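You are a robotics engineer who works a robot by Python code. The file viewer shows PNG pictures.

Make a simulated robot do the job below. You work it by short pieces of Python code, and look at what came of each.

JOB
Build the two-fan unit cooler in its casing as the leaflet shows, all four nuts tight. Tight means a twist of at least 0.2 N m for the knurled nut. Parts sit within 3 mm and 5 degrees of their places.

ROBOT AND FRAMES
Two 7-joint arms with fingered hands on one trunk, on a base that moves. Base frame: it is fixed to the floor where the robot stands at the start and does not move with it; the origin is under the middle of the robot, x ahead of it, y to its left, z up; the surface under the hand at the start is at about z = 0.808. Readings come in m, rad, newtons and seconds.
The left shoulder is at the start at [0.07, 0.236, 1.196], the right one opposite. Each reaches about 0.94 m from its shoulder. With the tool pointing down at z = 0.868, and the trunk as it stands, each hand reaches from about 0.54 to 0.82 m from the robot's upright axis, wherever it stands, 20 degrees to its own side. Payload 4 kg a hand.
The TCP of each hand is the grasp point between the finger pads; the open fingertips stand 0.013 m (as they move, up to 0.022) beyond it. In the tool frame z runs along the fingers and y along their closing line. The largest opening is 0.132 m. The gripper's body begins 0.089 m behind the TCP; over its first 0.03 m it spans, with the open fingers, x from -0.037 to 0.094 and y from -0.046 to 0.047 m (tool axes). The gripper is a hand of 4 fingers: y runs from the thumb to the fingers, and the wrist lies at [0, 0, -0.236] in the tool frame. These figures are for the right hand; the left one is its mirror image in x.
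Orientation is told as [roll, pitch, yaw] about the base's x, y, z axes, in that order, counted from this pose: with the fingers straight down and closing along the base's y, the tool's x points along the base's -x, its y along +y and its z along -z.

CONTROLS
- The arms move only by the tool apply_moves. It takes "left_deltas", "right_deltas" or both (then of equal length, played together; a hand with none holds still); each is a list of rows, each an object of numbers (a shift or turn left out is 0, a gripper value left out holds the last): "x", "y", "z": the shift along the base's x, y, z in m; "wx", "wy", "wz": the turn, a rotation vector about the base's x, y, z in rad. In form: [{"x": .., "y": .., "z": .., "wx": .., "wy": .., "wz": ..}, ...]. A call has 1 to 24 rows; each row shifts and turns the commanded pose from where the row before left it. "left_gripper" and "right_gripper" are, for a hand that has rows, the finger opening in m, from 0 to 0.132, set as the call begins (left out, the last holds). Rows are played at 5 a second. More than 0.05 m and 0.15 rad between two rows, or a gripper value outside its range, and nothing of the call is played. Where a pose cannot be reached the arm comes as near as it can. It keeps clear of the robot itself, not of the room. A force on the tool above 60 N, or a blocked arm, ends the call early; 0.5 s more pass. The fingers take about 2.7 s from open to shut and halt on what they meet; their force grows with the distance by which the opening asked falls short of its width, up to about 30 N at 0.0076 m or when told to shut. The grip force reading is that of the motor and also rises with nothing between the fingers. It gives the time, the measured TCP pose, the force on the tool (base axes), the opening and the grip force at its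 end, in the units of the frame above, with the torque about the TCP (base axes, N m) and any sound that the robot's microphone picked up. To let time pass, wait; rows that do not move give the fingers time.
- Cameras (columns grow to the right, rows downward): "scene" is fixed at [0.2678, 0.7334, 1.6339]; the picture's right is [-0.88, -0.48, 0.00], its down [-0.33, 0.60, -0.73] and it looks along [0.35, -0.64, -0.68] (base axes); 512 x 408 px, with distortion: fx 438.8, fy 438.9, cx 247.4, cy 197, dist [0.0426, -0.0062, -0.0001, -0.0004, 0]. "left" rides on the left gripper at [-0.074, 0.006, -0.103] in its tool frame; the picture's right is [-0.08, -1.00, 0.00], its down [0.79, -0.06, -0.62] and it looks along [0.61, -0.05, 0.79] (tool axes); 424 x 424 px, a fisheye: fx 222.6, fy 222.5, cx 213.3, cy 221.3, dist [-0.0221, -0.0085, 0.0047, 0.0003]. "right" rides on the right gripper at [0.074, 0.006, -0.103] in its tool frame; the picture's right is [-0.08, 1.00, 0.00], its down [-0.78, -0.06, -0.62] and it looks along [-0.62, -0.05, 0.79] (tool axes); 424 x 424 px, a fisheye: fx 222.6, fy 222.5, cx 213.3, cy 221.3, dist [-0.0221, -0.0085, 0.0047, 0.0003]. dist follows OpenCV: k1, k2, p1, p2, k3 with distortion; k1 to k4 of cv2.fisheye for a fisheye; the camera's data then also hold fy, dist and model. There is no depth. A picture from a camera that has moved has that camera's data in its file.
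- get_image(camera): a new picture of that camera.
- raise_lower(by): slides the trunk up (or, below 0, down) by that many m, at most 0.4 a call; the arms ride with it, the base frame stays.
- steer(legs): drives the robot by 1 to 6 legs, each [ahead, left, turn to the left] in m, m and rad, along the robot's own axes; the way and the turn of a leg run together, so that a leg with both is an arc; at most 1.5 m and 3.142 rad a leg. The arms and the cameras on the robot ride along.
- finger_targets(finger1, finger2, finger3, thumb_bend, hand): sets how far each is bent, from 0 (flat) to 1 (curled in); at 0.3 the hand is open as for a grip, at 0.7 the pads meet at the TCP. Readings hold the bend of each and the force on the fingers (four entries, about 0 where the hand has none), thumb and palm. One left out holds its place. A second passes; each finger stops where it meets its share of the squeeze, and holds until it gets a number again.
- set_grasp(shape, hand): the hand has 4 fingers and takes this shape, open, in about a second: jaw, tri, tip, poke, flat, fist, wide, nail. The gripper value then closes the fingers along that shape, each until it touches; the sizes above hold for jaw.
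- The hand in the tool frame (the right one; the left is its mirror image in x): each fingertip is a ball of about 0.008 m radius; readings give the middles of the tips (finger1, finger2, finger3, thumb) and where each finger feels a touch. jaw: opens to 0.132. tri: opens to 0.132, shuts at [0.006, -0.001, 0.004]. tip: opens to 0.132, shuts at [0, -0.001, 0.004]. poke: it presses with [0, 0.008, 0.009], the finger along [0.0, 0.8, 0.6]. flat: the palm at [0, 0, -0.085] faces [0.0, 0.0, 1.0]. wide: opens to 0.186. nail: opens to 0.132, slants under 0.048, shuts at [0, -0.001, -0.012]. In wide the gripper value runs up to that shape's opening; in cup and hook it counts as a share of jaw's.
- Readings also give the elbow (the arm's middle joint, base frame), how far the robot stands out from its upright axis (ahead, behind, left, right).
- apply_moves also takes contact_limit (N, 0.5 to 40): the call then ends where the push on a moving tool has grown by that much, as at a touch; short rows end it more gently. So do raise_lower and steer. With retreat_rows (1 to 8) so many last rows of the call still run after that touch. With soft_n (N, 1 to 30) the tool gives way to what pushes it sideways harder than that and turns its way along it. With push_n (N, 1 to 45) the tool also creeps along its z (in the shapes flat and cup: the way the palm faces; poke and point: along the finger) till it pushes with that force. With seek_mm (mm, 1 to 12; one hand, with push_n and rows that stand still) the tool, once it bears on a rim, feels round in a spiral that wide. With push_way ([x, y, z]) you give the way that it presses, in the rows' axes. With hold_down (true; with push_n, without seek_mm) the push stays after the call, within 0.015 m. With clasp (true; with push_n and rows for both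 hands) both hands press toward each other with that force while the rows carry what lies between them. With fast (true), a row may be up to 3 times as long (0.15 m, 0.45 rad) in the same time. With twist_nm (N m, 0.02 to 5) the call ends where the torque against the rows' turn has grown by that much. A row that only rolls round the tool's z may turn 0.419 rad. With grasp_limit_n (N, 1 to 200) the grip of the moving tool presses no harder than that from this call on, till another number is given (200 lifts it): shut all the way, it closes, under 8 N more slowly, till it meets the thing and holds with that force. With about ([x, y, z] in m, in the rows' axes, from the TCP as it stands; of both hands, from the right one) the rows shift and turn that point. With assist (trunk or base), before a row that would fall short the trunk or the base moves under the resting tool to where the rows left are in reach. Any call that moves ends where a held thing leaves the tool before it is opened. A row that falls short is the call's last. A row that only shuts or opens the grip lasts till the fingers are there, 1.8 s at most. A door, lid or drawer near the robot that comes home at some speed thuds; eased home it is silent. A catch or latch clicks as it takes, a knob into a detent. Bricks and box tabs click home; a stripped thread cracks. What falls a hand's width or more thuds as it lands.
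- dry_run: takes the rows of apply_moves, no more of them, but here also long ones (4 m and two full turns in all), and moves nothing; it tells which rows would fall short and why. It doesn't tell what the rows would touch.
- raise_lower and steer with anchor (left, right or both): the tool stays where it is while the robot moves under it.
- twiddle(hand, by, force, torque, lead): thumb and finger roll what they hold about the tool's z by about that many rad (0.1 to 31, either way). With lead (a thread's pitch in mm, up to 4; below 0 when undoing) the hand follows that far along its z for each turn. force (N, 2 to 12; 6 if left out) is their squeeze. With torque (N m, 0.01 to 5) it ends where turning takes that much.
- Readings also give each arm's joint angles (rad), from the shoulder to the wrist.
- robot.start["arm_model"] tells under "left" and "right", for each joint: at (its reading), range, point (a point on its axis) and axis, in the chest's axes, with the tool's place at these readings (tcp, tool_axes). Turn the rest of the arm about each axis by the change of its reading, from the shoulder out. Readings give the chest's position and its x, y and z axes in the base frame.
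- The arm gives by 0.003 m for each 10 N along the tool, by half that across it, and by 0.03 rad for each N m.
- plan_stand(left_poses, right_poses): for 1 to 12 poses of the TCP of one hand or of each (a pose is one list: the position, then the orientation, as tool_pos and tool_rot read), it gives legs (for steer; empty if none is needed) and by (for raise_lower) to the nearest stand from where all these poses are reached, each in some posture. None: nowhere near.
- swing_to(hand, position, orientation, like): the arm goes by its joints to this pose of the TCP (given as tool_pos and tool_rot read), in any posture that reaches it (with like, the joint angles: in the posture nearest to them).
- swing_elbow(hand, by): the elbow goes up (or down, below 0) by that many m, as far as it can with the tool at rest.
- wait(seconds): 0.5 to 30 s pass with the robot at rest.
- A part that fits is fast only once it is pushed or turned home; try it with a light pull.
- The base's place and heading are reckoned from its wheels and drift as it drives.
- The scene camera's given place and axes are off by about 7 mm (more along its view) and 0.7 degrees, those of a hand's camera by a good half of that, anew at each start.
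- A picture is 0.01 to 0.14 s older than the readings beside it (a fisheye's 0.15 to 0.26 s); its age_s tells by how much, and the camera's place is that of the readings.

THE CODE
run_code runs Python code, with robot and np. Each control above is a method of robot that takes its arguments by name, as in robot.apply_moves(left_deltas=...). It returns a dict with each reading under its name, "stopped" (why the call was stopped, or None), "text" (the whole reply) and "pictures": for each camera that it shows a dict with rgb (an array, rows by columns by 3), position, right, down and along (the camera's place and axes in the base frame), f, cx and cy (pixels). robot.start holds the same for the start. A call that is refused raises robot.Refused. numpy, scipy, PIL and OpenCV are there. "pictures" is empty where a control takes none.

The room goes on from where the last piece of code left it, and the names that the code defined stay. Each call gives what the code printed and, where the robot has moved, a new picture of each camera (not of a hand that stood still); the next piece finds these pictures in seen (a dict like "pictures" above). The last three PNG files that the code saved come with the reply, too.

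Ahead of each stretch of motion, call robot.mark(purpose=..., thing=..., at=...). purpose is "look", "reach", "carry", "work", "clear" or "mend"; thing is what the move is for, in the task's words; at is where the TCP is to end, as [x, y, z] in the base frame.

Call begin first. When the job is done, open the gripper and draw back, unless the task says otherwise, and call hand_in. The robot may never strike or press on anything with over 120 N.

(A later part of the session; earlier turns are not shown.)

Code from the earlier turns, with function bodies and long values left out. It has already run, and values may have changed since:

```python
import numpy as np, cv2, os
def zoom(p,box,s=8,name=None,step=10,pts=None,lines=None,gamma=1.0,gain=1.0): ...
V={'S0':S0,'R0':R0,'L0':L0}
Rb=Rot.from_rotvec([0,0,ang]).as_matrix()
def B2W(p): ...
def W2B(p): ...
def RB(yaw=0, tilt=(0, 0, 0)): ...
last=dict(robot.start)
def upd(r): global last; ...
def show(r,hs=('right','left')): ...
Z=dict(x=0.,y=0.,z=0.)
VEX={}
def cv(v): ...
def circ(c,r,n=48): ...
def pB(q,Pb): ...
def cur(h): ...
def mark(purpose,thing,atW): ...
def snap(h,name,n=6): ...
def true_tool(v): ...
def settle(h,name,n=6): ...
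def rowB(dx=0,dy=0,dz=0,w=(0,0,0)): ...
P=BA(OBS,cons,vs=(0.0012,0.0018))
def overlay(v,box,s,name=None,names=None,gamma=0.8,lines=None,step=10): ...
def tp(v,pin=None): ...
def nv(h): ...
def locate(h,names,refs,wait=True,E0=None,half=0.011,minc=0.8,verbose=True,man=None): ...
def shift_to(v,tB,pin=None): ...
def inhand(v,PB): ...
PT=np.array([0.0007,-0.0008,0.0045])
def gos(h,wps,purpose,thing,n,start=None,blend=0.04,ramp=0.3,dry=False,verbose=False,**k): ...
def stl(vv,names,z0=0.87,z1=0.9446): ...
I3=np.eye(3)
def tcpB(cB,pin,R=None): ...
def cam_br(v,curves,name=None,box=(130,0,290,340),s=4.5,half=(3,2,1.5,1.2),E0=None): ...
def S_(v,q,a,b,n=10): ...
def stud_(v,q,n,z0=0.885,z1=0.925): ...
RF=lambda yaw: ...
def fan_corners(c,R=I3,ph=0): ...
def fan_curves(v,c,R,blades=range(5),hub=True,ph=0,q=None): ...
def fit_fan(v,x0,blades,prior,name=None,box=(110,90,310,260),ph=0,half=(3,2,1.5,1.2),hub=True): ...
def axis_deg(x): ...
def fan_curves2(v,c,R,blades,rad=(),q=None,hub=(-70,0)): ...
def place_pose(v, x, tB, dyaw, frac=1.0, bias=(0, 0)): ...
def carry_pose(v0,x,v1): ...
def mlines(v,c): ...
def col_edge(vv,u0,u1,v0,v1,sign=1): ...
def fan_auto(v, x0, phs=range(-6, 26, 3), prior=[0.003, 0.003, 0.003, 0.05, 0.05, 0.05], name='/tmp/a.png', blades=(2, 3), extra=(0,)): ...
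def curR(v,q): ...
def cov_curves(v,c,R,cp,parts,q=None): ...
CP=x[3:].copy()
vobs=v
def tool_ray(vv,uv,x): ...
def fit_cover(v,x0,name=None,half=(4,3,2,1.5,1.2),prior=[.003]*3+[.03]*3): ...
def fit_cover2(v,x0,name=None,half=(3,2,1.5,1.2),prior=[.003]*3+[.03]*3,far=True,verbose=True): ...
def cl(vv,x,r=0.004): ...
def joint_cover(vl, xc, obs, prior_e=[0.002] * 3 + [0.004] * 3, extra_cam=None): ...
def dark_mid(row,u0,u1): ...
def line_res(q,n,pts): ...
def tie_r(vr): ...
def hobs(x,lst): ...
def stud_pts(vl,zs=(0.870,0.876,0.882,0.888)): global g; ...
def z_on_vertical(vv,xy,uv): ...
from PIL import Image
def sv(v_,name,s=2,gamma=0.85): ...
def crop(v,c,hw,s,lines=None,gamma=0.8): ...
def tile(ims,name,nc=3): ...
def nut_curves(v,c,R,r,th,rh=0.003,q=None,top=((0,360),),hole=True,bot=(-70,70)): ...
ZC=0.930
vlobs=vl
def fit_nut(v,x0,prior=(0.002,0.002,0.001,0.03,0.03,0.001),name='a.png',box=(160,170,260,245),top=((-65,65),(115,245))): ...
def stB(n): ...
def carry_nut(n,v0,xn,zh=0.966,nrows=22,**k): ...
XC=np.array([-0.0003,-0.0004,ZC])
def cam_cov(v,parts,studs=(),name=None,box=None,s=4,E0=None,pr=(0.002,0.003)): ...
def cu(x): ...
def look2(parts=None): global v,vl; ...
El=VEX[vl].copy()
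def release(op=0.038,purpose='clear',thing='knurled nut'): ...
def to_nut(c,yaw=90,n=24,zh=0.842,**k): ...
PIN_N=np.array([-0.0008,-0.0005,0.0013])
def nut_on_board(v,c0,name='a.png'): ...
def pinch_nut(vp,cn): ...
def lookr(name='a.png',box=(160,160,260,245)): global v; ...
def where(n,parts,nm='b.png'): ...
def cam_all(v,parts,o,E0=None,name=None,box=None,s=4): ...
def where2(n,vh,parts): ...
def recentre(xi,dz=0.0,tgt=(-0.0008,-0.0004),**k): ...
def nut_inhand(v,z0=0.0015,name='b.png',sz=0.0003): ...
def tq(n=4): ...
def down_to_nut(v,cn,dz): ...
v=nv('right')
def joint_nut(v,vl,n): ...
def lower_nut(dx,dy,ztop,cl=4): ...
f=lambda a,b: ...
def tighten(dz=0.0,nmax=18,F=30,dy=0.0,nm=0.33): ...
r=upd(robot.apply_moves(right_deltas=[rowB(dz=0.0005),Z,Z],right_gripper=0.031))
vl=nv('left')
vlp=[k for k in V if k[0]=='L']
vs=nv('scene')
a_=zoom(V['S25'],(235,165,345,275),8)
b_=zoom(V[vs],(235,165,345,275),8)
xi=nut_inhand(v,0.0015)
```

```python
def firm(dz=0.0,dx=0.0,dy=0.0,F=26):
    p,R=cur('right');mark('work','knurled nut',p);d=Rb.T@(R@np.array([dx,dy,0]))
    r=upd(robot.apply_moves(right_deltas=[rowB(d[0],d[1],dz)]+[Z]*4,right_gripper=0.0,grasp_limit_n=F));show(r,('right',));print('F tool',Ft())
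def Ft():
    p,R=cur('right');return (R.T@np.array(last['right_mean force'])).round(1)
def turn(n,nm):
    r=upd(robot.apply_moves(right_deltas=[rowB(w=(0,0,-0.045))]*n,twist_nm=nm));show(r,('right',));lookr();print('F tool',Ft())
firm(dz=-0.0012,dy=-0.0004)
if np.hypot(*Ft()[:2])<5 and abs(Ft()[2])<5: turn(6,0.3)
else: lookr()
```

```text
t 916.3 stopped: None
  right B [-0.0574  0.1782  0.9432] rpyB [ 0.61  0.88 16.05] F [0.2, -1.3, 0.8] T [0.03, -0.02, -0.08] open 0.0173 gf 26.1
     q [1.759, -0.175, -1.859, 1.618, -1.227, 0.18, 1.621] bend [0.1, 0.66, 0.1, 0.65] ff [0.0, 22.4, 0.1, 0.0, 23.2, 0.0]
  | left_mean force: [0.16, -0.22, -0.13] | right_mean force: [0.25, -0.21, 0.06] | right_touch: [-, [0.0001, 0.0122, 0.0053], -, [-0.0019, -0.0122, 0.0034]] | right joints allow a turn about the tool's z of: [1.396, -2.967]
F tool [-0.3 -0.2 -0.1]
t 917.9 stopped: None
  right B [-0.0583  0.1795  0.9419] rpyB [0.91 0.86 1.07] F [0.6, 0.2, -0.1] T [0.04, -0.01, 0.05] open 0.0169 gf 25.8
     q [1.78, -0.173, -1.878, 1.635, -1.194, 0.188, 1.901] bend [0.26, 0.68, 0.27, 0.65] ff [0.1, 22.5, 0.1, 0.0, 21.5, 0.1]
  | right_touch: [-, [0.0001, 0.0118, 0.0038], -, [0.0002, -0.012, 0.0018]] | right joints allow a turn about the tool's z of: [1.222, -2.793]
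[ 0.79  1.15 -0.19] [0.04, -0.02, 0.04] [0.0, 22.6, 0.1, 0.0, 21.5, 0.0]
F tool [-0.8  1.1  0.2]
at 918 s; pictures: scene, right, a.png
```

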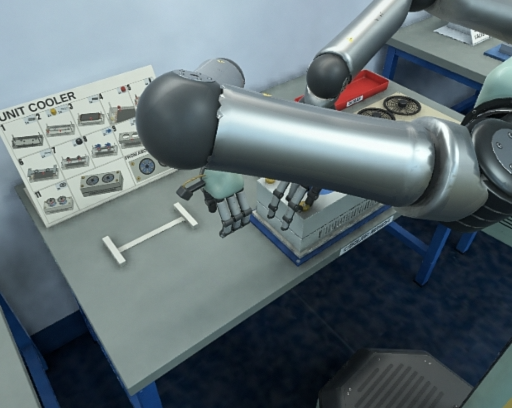

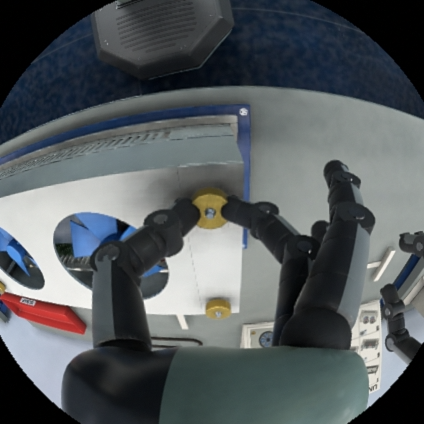

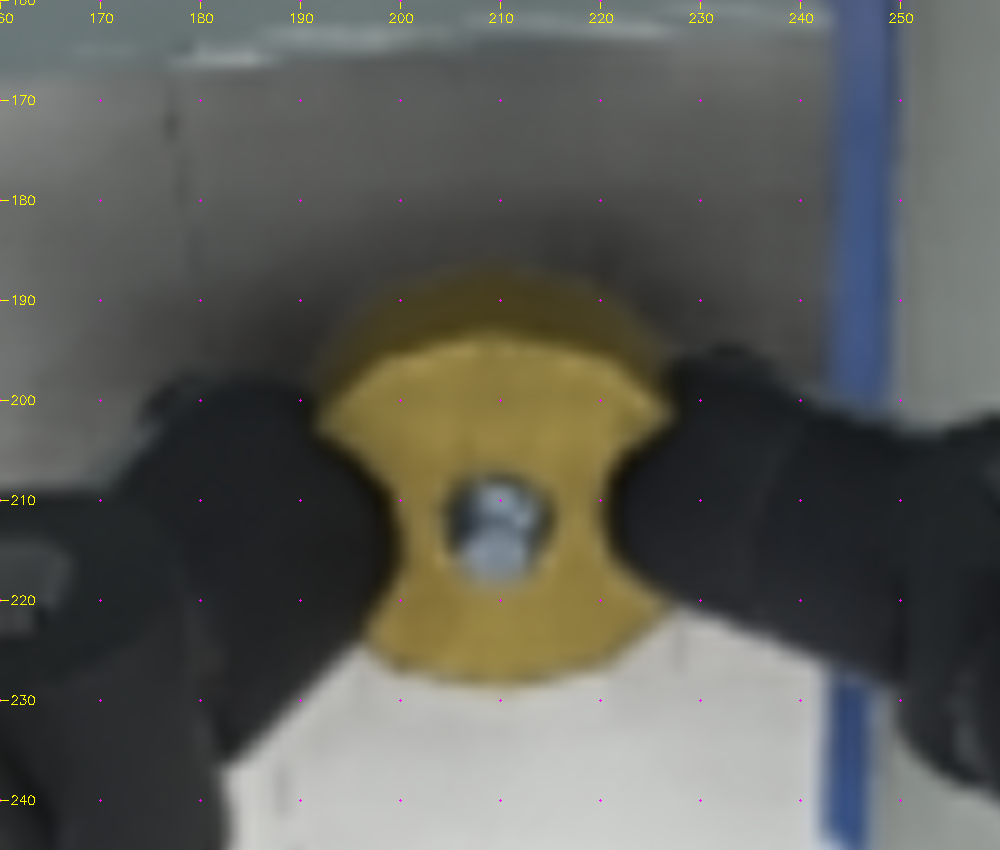

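```python
print(last['right_fingertips'],last['right_touch'],last['right_bend'])
for k in [k for k in V if k[0]=='R'][-28:]:
    print(k,V[k]['tips'][1],V[k]['tips'][3])
vl=nv('left');snap('left',vl);VEX[vl]=El.copy();zoom(V[vl],(125,275,190,335),16,'a.png',gamma=0.6)
zoom(V[v],(150,170,280,260),9,'b.png',gamma=0.5)
```

```text
[[0.0234, 0.0779, 0.0034], [0.0, 0.0134, 0.0045], [-0.023, 0.0766, 0.0035], [0.0008, -0.0156, 0.0019]] [None, [-0.0003, 0.0127, 0.0037], None, [-0.0002, -0.0115, 0.0022]] [0.26, 0.68, 0.27, 0.65]
R115 [0.0001, 0.0262, 0.0046] [-0.0008, -0.0292, 0.003]
R116 [-0.0001, 0.0201, 0.0046] [-0.0008, -0.0222, 0.0027]
R117 [-0.0006, 0.0161, 0.0046] [0.0003, -0.0203, 0.0039]
R118 [-0.0006, 0.0161, 0.0046] [0.0003, -0.0203, 0.0039]
R119 [-0.0006, 0.0161, 0.0046] [0.0003, -0.0203, 0.0039]
R120 [-0.0006, 0.0161, 0.0046] [0.0003, -0.0203, 0.0039]
R121 [-0.0006, 0.0161, 0.0046] [0.0003, -0.0203, 0.0039]
R122 [-0.0006, 0.0161, 0.0046] [0.0003, -0.0203, 0.0039]
R123 [-0.0006, 0.0161, 0.0046] [0.0003, -0.0203, 0.0039]
R124 [0.0002, 0.0211, 0.0045] [-0.0001, -0.0219, 0.0029]
R125 [0.0001, 0.0234, 0.0061] [0.0001, -0.0251, 0.0035]
R126 [-0.0004, 0.0169, 0.0052] [-0.0006, -0.0164, 0.003]
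R127 [0.0, 0.0253, 0.0052] [-0.0006, -0.0268, 0.003]
R128 [0.0, 0.0253, 0.0052] [-0.0006, -0.0268, 0.003]
R129 [0.0005, 0.0216, 0.0047] [0.0, -0.024, 0.0034]
R130 [0.0001, 0.0166, 0.0032] [0.0, -0.0178, 0.0027]
R131 [-0.0004, 0.0257, 0.0051] [0.0, -0.0277, 0.0035]
R132 [-0.0004, 0.0257, 0.0051] [0.0, -0.0277, 0.0035]
R133 [0.0005, 0.0192, 0.0049] [-0.0003, -0.0192, 0.0039]
R134 [0.0004, 0.0177, 0.0061] [-0.0001, -0.0191, 0.0032]
R135 [-0.0001, 0.0182, 0.0053] [0.0003, -0.0186, 0.0036]
R136 [0.0005, 0.0219, 0.0046] [-0.0004, -0.0238, 0.0036]
R137 [0.0003, 0.0227, 0.0066] [0.0004, -0.0242, 0.0034]
R138 [0.0003, 0.0227, 0.0066] [-0.0001, -0.0242, 0.0032]
R139 [-0.0001, 0.0059, 0.0019] [0.0003, -0.0122, 0.0009]
R140 [0.0008, 0.0245, 0.0049] [-0.0001, -0.0249, 0.0046]
R141 [0.0008, 0.0245, 0.0049] [-0.0001, -0.0249, 0.0046]
R142 [0.0, 0.0134, 0.0045] [0.0008, -0.0156, 0.0019]
at 918 s; pictures: a.png, b.png
```

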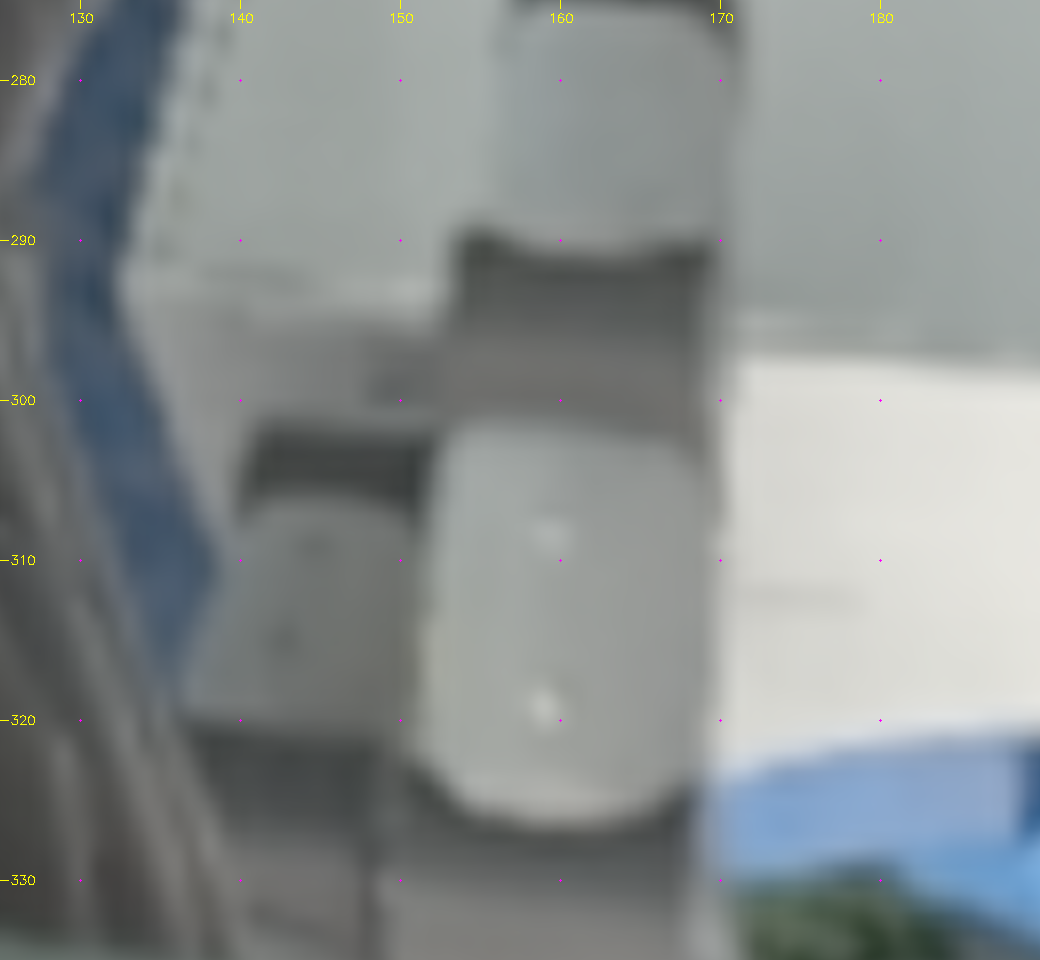

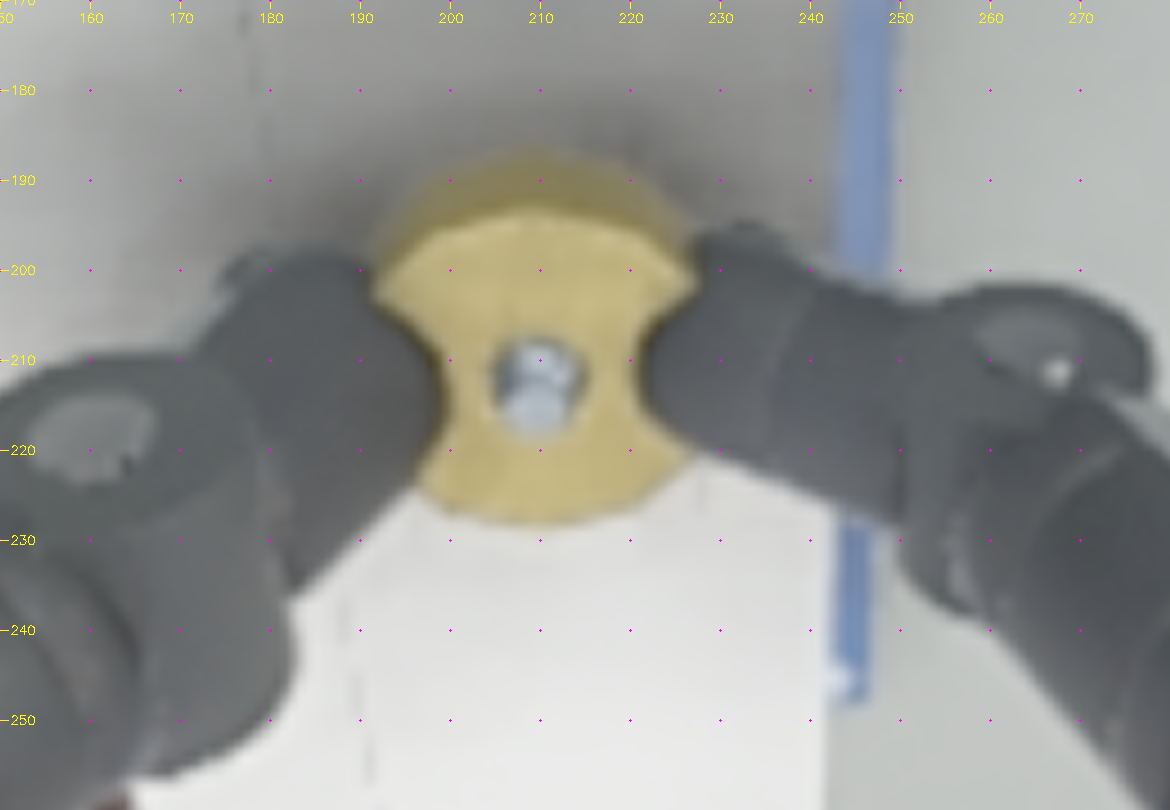

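```python
turn(4,0.27);print(last['right_fingertips'])
```

```text
t 919.9 stopped: stopped in row 4 (right hand): the torque grew by the amount asked; the commanded pose is now the measured one
  right B [-0.0593  0.179   0.9412] rpyB [ 0.7   0.91 -6.36] F [-0.3, -1.4, 0.3] T [0.03, -0.02, 0.31] open 0.0171 gf 26.7
     q [1.761, -0.171, -1.859, 1.627, -1.22, 0.175, 2.018] bend [0.26, 0.67, 0.27, 0.65] ff [0.1, 25.0, 0.1, 0.0, 25.6, 0.0]
  | right_touch: [-, [0.0005, 0.0114, 0.0039], -, [0.0008, -0.0116, 0.0022]] | right joints allow a turn about the tool's z of: [1.047, -2.967] | stopped in row 4 (right hand): the torque grew by the amount asked; the commanded pose is now the measured one
[-0.62 -0.49  0.05] [0.05, -0.03, 0.29] [0.1, 24.9, 0.1, 0.0, 25.8, 0.0]
F tool [ 0.6 -0.6 -0. ]
[[0.0234, 0.0779, 0.0034], [0.0, 0.0134, 0.0045], [-0.023, 0.0766, 0.0035], [0.0008, -0.0156, 0.0019]]
at 920 s; pictures: scene, right, a.png
```

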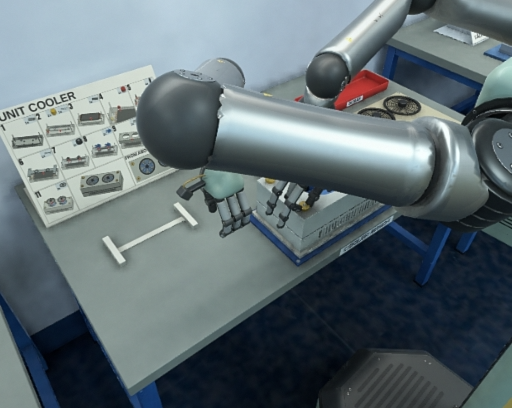

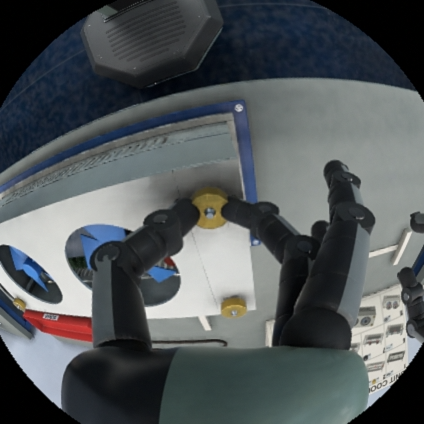

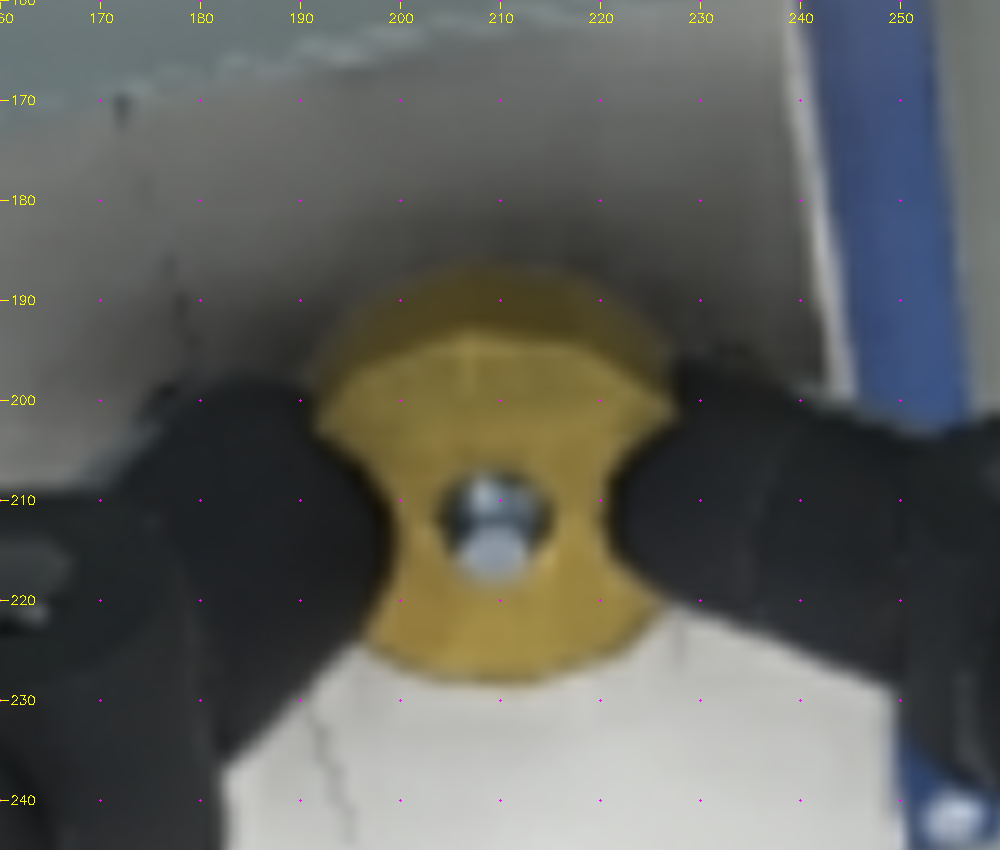

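```python
release(0.036)
c=W2B(P['n3']);c[2]=0.819
def to_nut(c,yaw=90,n=24,zh=0.842,**k):
    p,R=cur('right');b=W2B(p);Rn=RB(yaw)
    m=[max(c[0]+(b[0]-c[0])*0.2,-0.035),-0.29,0.985]
    wps=[(p+np.array([0,0,0.045]),R),tcpB(m,PT,Rn),tcpB([c[0],c[1],0.89],PT,Rn),tcpB([c[0],c[1],zh],PT,Rn)]
    return gos('right',wps,'reach','knurled nut',n,blend=0.035,**k)
rows=to_nut(c,n=24,dry=True,verbose=True)
```

```text
t 922.7 stopped: None
  right B [-0.0583  0.1777  0.9431] rpyB [ 0.39  0.91 -6.9 ] F [-0.7, -0.4, 4.1] T [-0.15, 0.07, 0.0] open 0.0362 gf 0.0
     q [1.763, -0.173, -1.857, 1.625, -1.227, 0.178, 2.026] bend [0.02, 0.59, 0.01, 0.59] ff [0.0, 0.0, 0.0, 0.0, 0.0, 0.0]
  | left_mean force: [-0.09, -0.2, -0.11] | right_mean force: [-0.15, -0.5, 1.31] | right joints allow a turn about the tool's z of: [1.047, -2.967]
(24, np.float64(0.0423), np.float64(0.142))
[[-0.058  0.178  0.948]
 [-0.058  0.178  0.961]
 [-0.058  0.171  0.976]
 [-0.057  0.154  0.987]
 [-0.056  0.122  0.988]
 [-0.054  0.085  0.988]
 [-0.052  0.046  0.988]
 [-0.05   0.007  0.989]
 [-0.048 -0.032  0.989]
 [-0.046 -0.071  0.989]
 [-0.044 -0.111  0.989]
 [-0.043 -0.15   0.989]
 [-0.041 -0.189  0.989]
 [-0.039 -0.229  0.989]
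 [-0.037 -0.268  0.989]
 [-0.038 -0.306  0.979]
 [-0.041 -0.344  0.96 ]
 [-0.044 -0.381  0.94 ]
 [-0.047 -0.416  0.922]
 [-0.049 -0.446  0.904]
 [-0.051 -0.461  0.884]
 [-0.051 -0.467  0.865]
 [-0.051 -0.467  0.851]
 [-0.051 -0.467  0.847]]
every row is in reach
right fingertips at the last pose, as now bent (base frame): [[0.145, -0.528, 0.856], [0.222, -0.537, 0.841], [0.162, -0.485, 0.858], [0.271, -0.56, 0.841]]
at 923 s; pictures: scene, right
```

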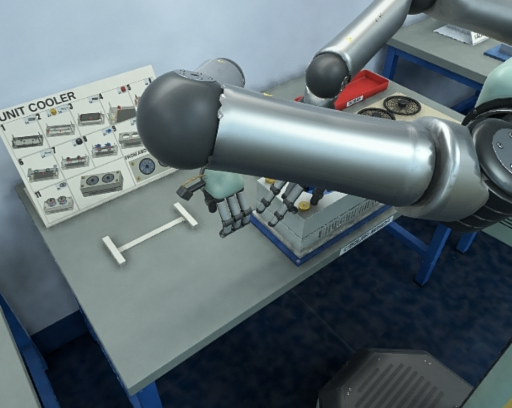

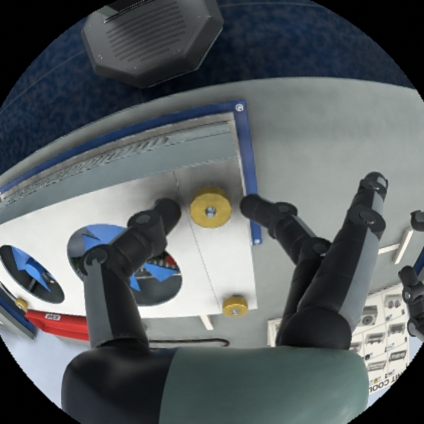

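```python
r=to_nut(c,n=24)
v=locate('right',['bdFL','bdBL','bdFR','bdBR','bsFR','g1','g2'],refs=('R131','R59','R58','R60','R115',vobs),E0=VEX['R131'])
overlay(v,(0,0,424,424),2.2,'b.png',names=['n3','g1','g2','bdFL','bdBL','bdFR','bdBR','bsBR','bsFR'])
cn=nut_on_board(v,c);print(cn,shift_to(v,cn,PIN_N))
vl=nv('left');snap('left',vl);VEX[vl]=El.copy();zoom(V[vl],(120,280,280,345),8,'c.png')
```

```text
(24, np.float64(0.0423), np.float64(0.142))
t 928.3 stopped: None
  right B [-0.0504 -0.4654  0.8444] rpyB [ 0.51  0.06 89.82] F [-0.6, -0.7, 0.0] T [-0.02, 0.01, 0.0] open 0.0361 gf 0.0
     q [1.927, 1.581, -2.36, 1.918, -1.169, -0.145, -1.155] bend [0.02, 0.59, 0.01, 0.59] ff [0.0, 0.0, 0.1, 0.0, 0.0, 0.1]
  | right joints allow a turn about the tool's z of: [4.014, -1.745]
R144 pnp [-2.5  3.6 -0.5 -4.1 -1.5 -0.9] sd [0.8 1.2 1.  2.7 2.3 2.4] res [[-0.1, 0.8], [0.0, 0.0], [0.1, -0.8]]
  used ['bdFL', 'bdBL', 'bsFR']
R144 pinch B [-0.0531 -0.4642  0.8392] rpy [ 0.35  0.23 89.79]
x [ -50.9 -465.9] sd [0.1 0.1]
 per curve (n,mean,rms) [(36, -0.11, 0.28), (16, 0.04, 0.25), (14, 0.26, 0.31)]
[-0.0509 -0.4659  0.819 ] [ 0.0024 -0.0033 -0.0234]
at 929 s; pictures: scene, right, b.png, a.png, c.png
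```

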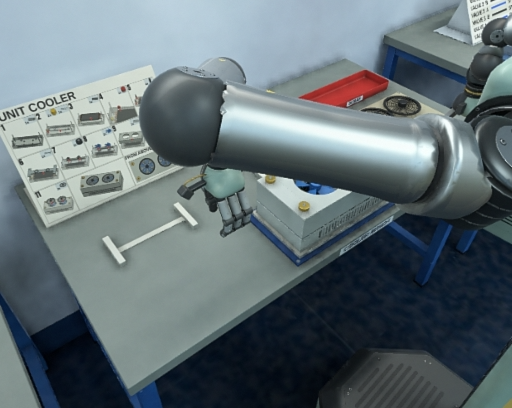

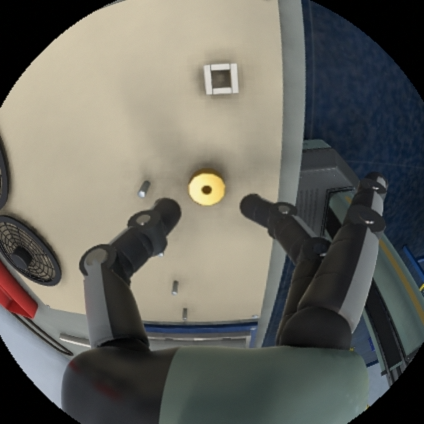

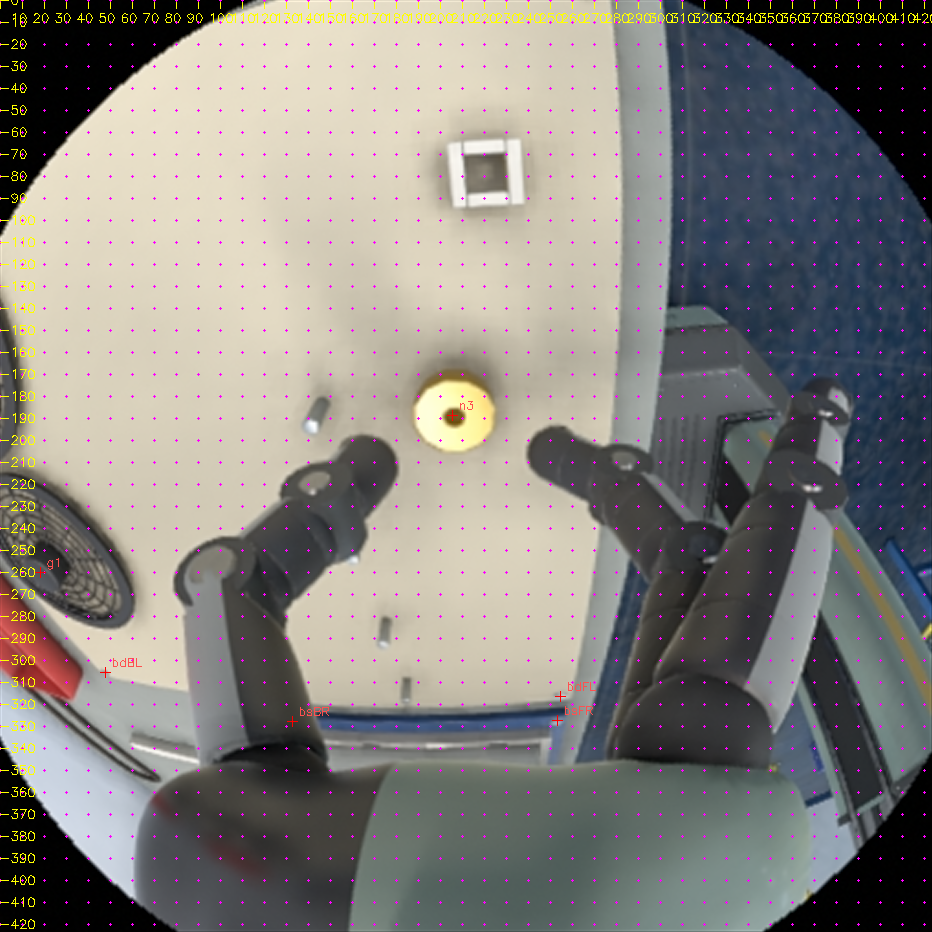

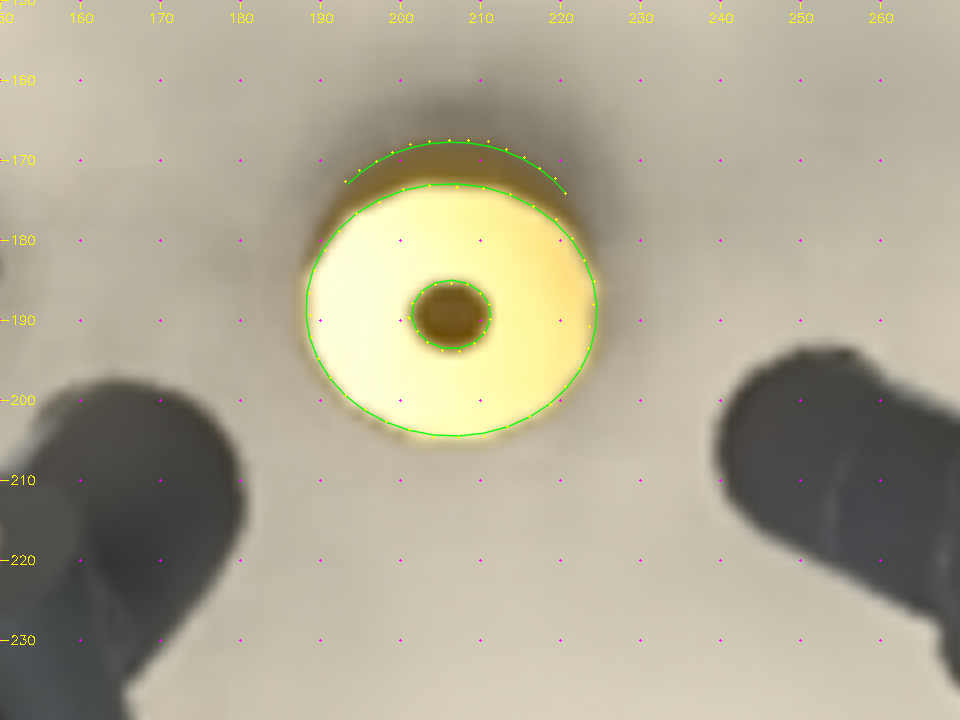

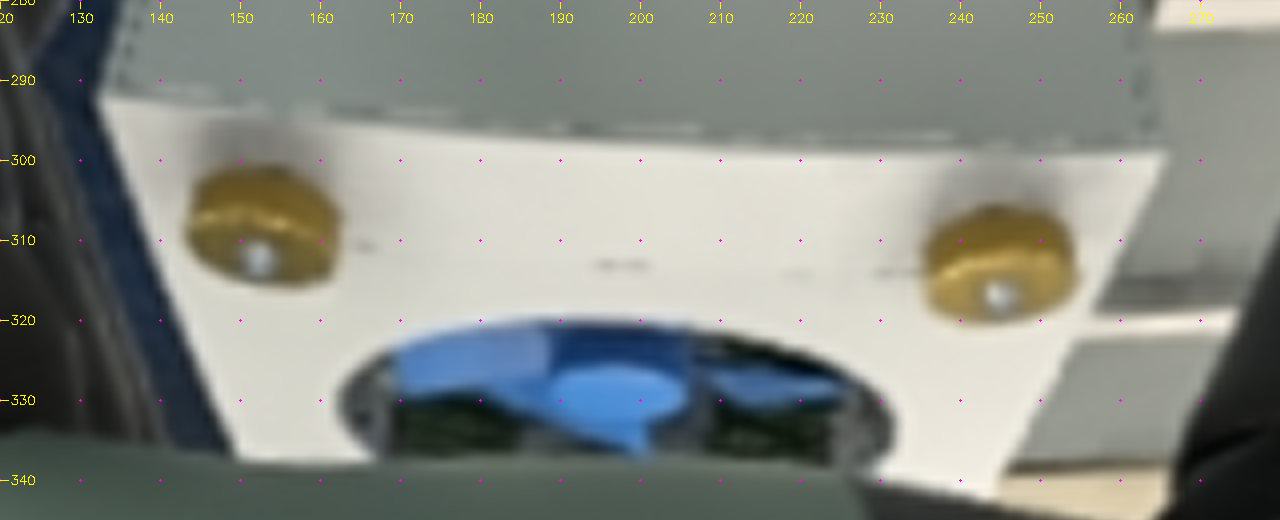

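```python
def down_to_nut(v,cn,dz,**k):
    d=shift_to(v,cn,PIN_N);print('shift',d.round(4))
    assert np.hypot(d[0],d[1])<0.007 and abs(d[2]-dz)<0.003
    rows=[rowB(d[0]*0.6,d[1]*0.6,-0.004),rowB(d[0]*0.4,d[1]*0.4,-0.004),rowB(dz=-0.005),rowB(dz=-0.004)];rem=dz+0.017
    rows+=[rowB(dz=rem*0.45),rowB(dz=rem*0.33),rowB(dz=rem*0.22)]
    r=upd(robot.apply_moves(right_deltas=rows,contact_limit=3,**k));show(r,('right',))
PIN_N=np.array([-0.0004,-0.0005,0.0013])
down_to_nut(v,cn,-0.0224,right_gripper=0.0328)
lookr();xi=nut_inhand(v,0.0013)
```

```text
shift [ 0.0024 -0.0029 -0.0234]
t 930.7 stopped: None
  right B [-0.0484 -0.4679  0.8234] rpyB [ 0.5   0.04 89.88] F [-0.6, 0.5, -0.1] T [0.02, 0.0, -0.01] open 0.0319 gf 0.1
     q [1.869, 1.539, -2.391, 1.873, -1.075, -0.138, -1.169] bend [0.04, 0.6, 0.02, 0.61] ff [0.0, 0.0, 0.1, 0.1, 0.1, 0.0]
  | right joints allow a turn about the tool's z of: [4.189, -1.745]
[-0.02 -0.16 -0.18] [-0.02, 0.04, 0.0] [0.0, 0.0, 0.0, 0.0, 0.0, 0.1]
x [-0.9 -0.7  2. ] sd [0.4 0.1 0.6]
 per curve (n,mean,rms) [(14, -0.21, 0.32), (14, -0.36, 0.43), (14, -0.0, 0.41)]
at 931 s; pictures: scene, right, a.png, b.png
```

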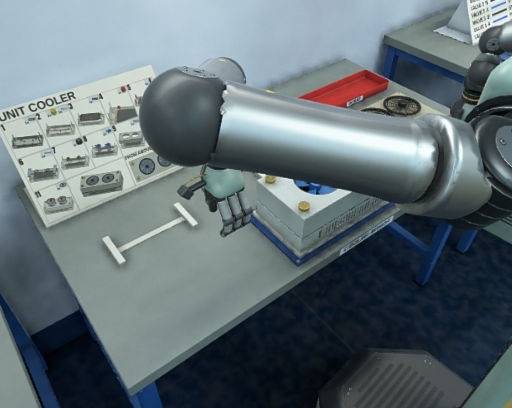

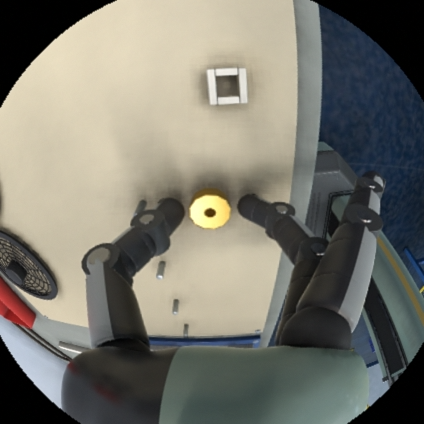

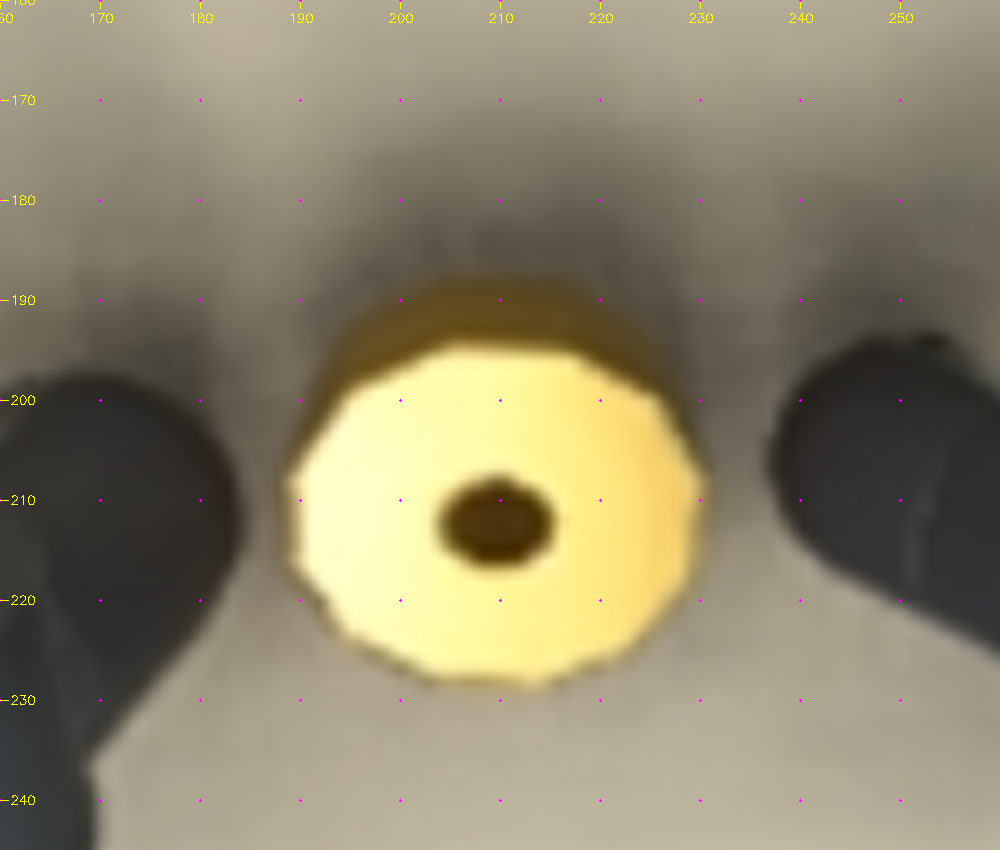

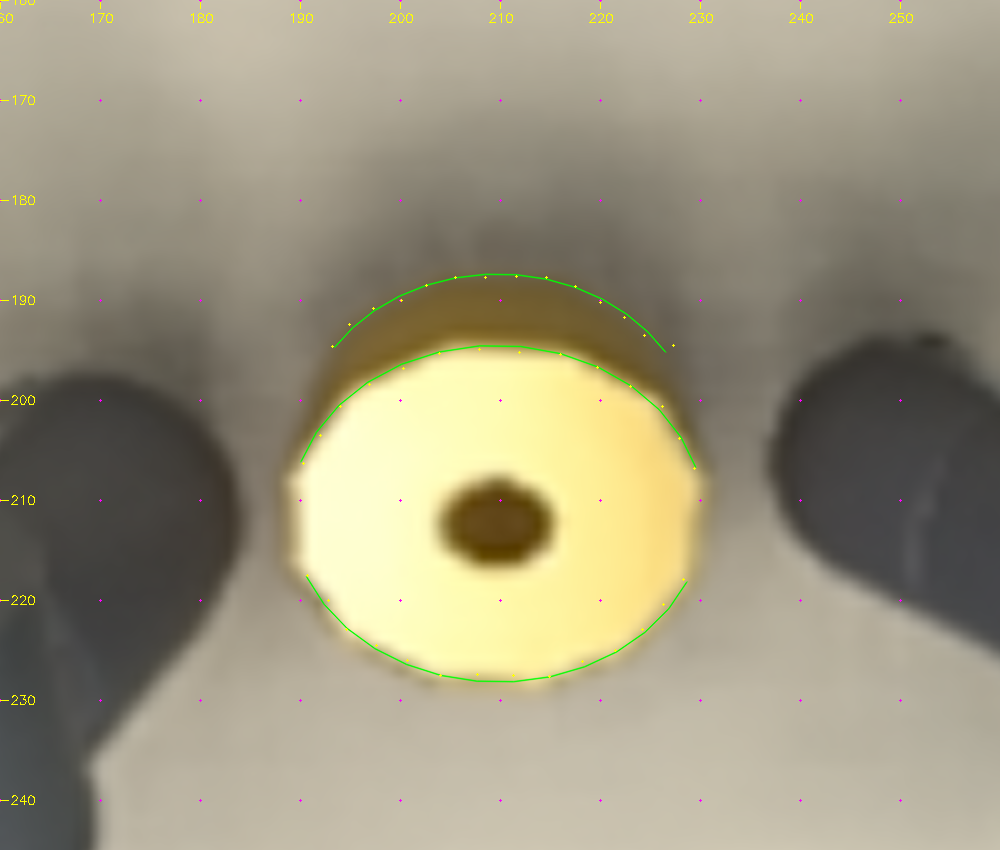

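```python
p_,R_=true_tool(v);cn2=W2B(p_+R_@xi)
v0,xn=pinch_nut(v,cn2)
p,R=cur('right');s=stB('FR');pin=inhand(v0,xn[:3])
wps=[(p+np.array([0,0,0.04]),R),tcpB([-0.055,-0.28,0.98],pin),tcpB([s[0],s[1]-0.025,0.982],pin),tcpB([s[0],s[1],0.969],pin)]
ok=abs(pin[0])<0.003 and pin[2]<0.004 and min(last['right_finger forces'][1],last['right_finger forces'][4])>4
print(ok,pin)
if ok:
    r=gos('right',wps,'carry','knurled nut',16,blend=0.035,verbose=True)
    v=nv('right');settle('right',v);VEX[v]=VEX['R119'].copy()
    zoom(V[v],(0,0,424,345),3,'b.png',lines=[c_[1] for c_ in cov_curves(v,XC,I3,CP,[('side',1,-0.2,0.2),('side',-1,-0.2,0.2),('end',-1,-0.085,0.085),('hole',-1,0,360,40),('hole',1,0,360,40)])])
```

```text
t 933.3 stopped: None
  right B [-0.0482 -0.4678  0.8231] rpyB [ 0.51  0.05 89.88] F [1.0, 0.2, -1.2] T [0.04, 0.02, 0.0] open 0.0213 gf 6.9
     q [1.869, 1.538, -2.391, 1.873, -1.073, -0.138, -1.169] bend [0.26, 0.64, 0.25, 0.64] ff [0.0, 5.4, 0.0, 0.1, 5.5, 0.0]
  | left_mean force: [0.14, -0.09, 0.16] | right_mean force: [0.13, -0.12, 0.11] | right_touch: [-, [-0.0011, 0.0136, 0.0051], -, [0.0013, -0.0125, 0.0039]] | right joints allow a turn about the tool's z of: [4.189, -1.745]
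x [ -51.8 -464.3  819.9  -20.5  -16.3   -0. ] sd [ 0.1  0.4  0.6 15.  18.9  1. ]
 per curve (n,mean,rms) [(13, -0.01, 0.34), (13, -0.27, 0.4), (16, 0.15, 0.22), (14, -0.11, 0.2)]
  nut top [-0.0518 -0.4643  0.8199] tilt deg [-1.2 -0.9] in hand [-1.6  0.2  2.5]
True [-0.0016  0.0002  0.0025]
(16, np.float64(0.0292), np.float64(0.001))
[[-0.048 -0.468  0.828]
 [-0.048 -0.468  0.842]
 [-0.048 -0.46   0.859]
 [-0.049 -0.445  0.877]
 [-0.05  -0.421  0.893]
 [-0.051 -0.397  0.909]
 [-0.052 -0.372  0.924]
 [-0.052 -0.347  0.94 ]
 [-0.053 -0.323  0.956]
 [-0.054 -0.298  0.971]
 [-0.056 -0.272  0.98 ]
 [-0.057 -0.243  0.983]
 [-0.059 -0.217  0.982]
 [-0.06  -0.197  0.979]
 [-0.06  -0.184  0.974]
 [-0.06  -0.18   0.971]]
t 937.5 stopped: None
  right B [-0.0594 -0.1802  0.973 ] rpyB [ 0.14 -0.17 89.92] F [-0.6, -0.3, -0.6] T [-0.03, -0.03, 0.0] open 0.0212 gf 7.1
     q [1.946, 0.908, -2.026, 2.424, -1.295, 0.035, 0.007] bend [0.27, 0.64, 0.27, 0.64] ff [0.1, 5.4, 0.0, 0.0, 5.3, 0.1]
  | right_touch: [-, [-0.0009, 0.0132, 0.0044], -, [0.0014, -0.0121, 0.003]] | right joints allow a turn about the tool's z of: [2.967, -2.967]
at 938 s; pictures: scene, right, a.png, b.png
```

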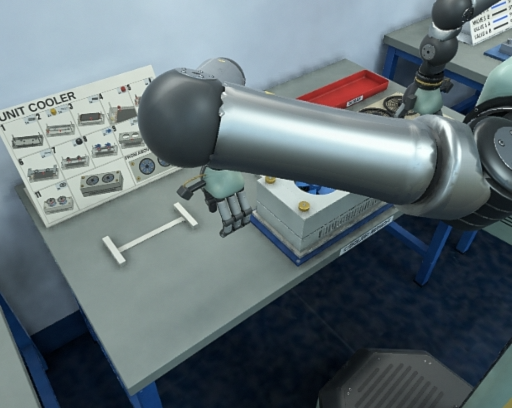

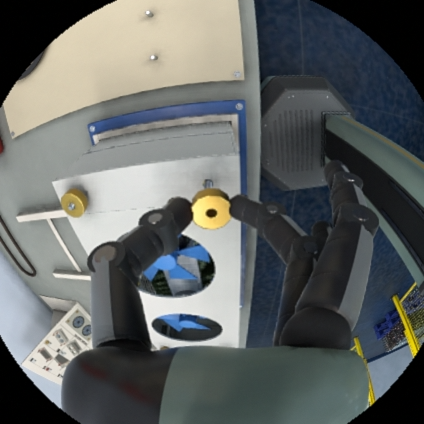

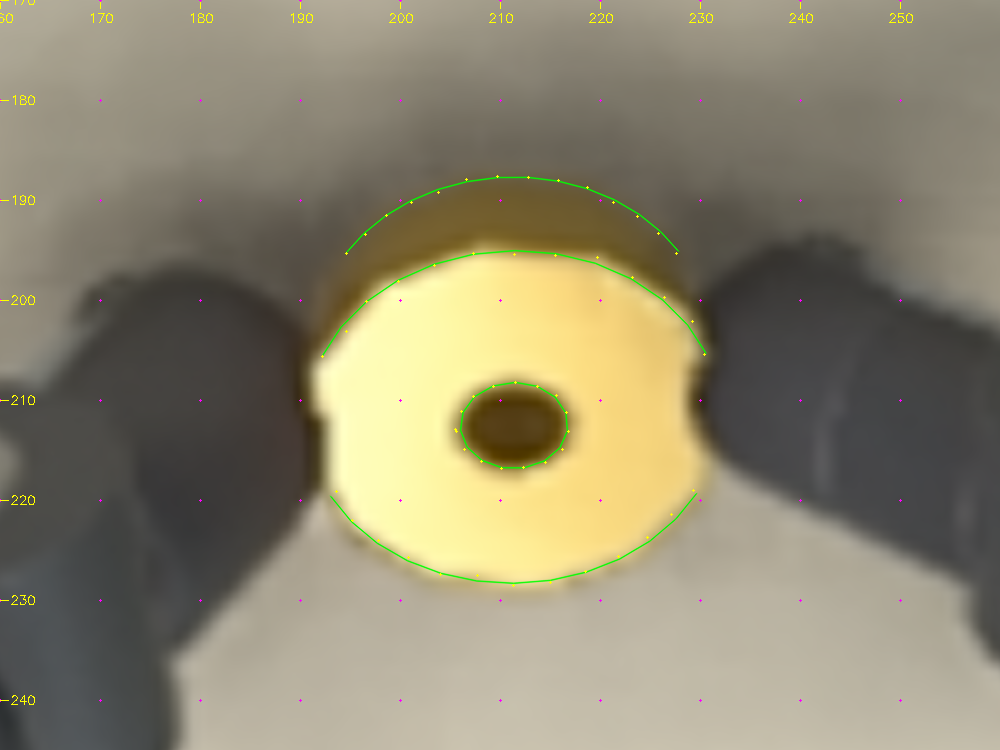

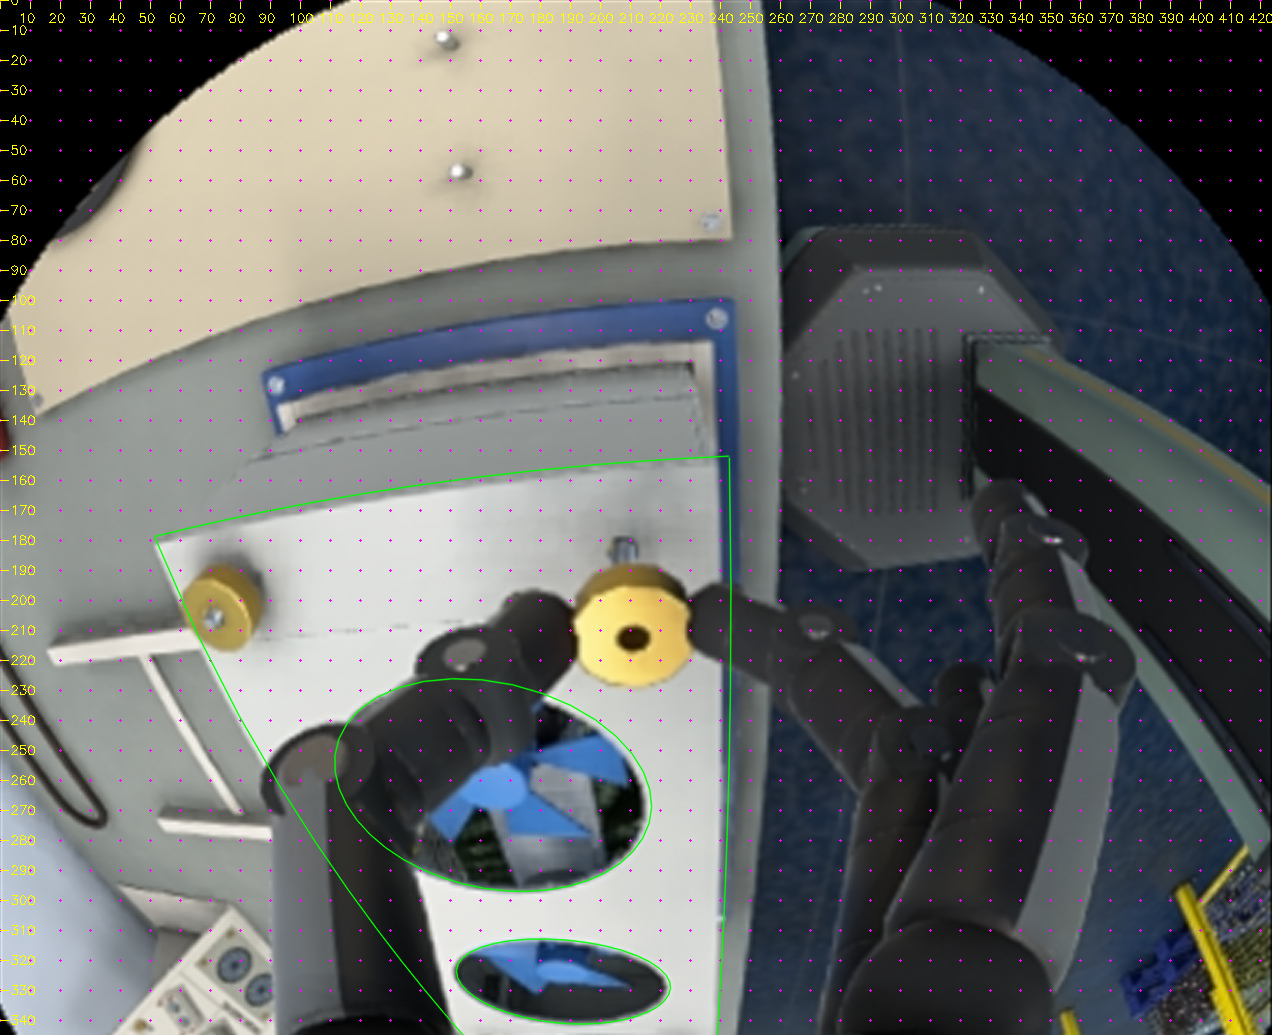

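```python
PF_=[('side',1,-0.197,-0.182),('side',1,-0.15,-0.11),('side',-1,-0.197,-0.175),('side',-1,-0.12,0.0),('end',-1,-0.03,0.08),('hole',-1,60,235,24),('hole',1,0,360,30)]
cam_cov(v,PF_,name='a.png',box=(30,130,300,345),s=4);tp(v)
x=fit_nut(v,carry_pose(v0,xn,v),prior=(0.002,0.002,0.0003,0.02,0.02,0.001),name=None);print('OFF',((x[:3]-stB('FR'))*1000).round(1))
q_=cv(v);c_=[*stB('FR')[:2],ZC]
zoom(V[v],(194,170,224,196),30,'b.png',lines=[pB(q_,circ(c_,0.003,24))]+stl(v,['stFR'],0.93,0.9446))
```

```text
x [-4.3 -0.1  0.4 -0.   0.9 -1.3] sd [0.4 0.3 0.4 1.2 2.3 1.1]
 per curve (n,mean,rms) [(12, -0.1, 0.12), (12, 0.18, 0.19), (12, -0.0, 0.06), (12, -0.04, 0.08), (12, -0.03, 0.21), (24, -0.11, 0.24), (30, -0.26, 0.35)]
R147 pinch B [-0.0626 -0.1828  0.9689] rpy [ 0.19 -0.15 89.85]
x [ -63.6 -180.5  971.   -12.6   -9.9    0.3] sd [ 0.1  0.2  0.3 12.4 17.2  1. ]
 per curve (n,mean,rms) [(13, -0.02, 0.33), (13, 0.14, 0.53), (16, 0.04, 0.22), (14, 0.12, 0.3)]
  nut top [-0.0636 -0.1805  0.971 ] tilt deg [-0.7 -0.6] in hand [-1.7  0.2  2.4]
OFF [-3.2 -1.8 26.7]
at 938 s; pictures: a.png, b.png
```

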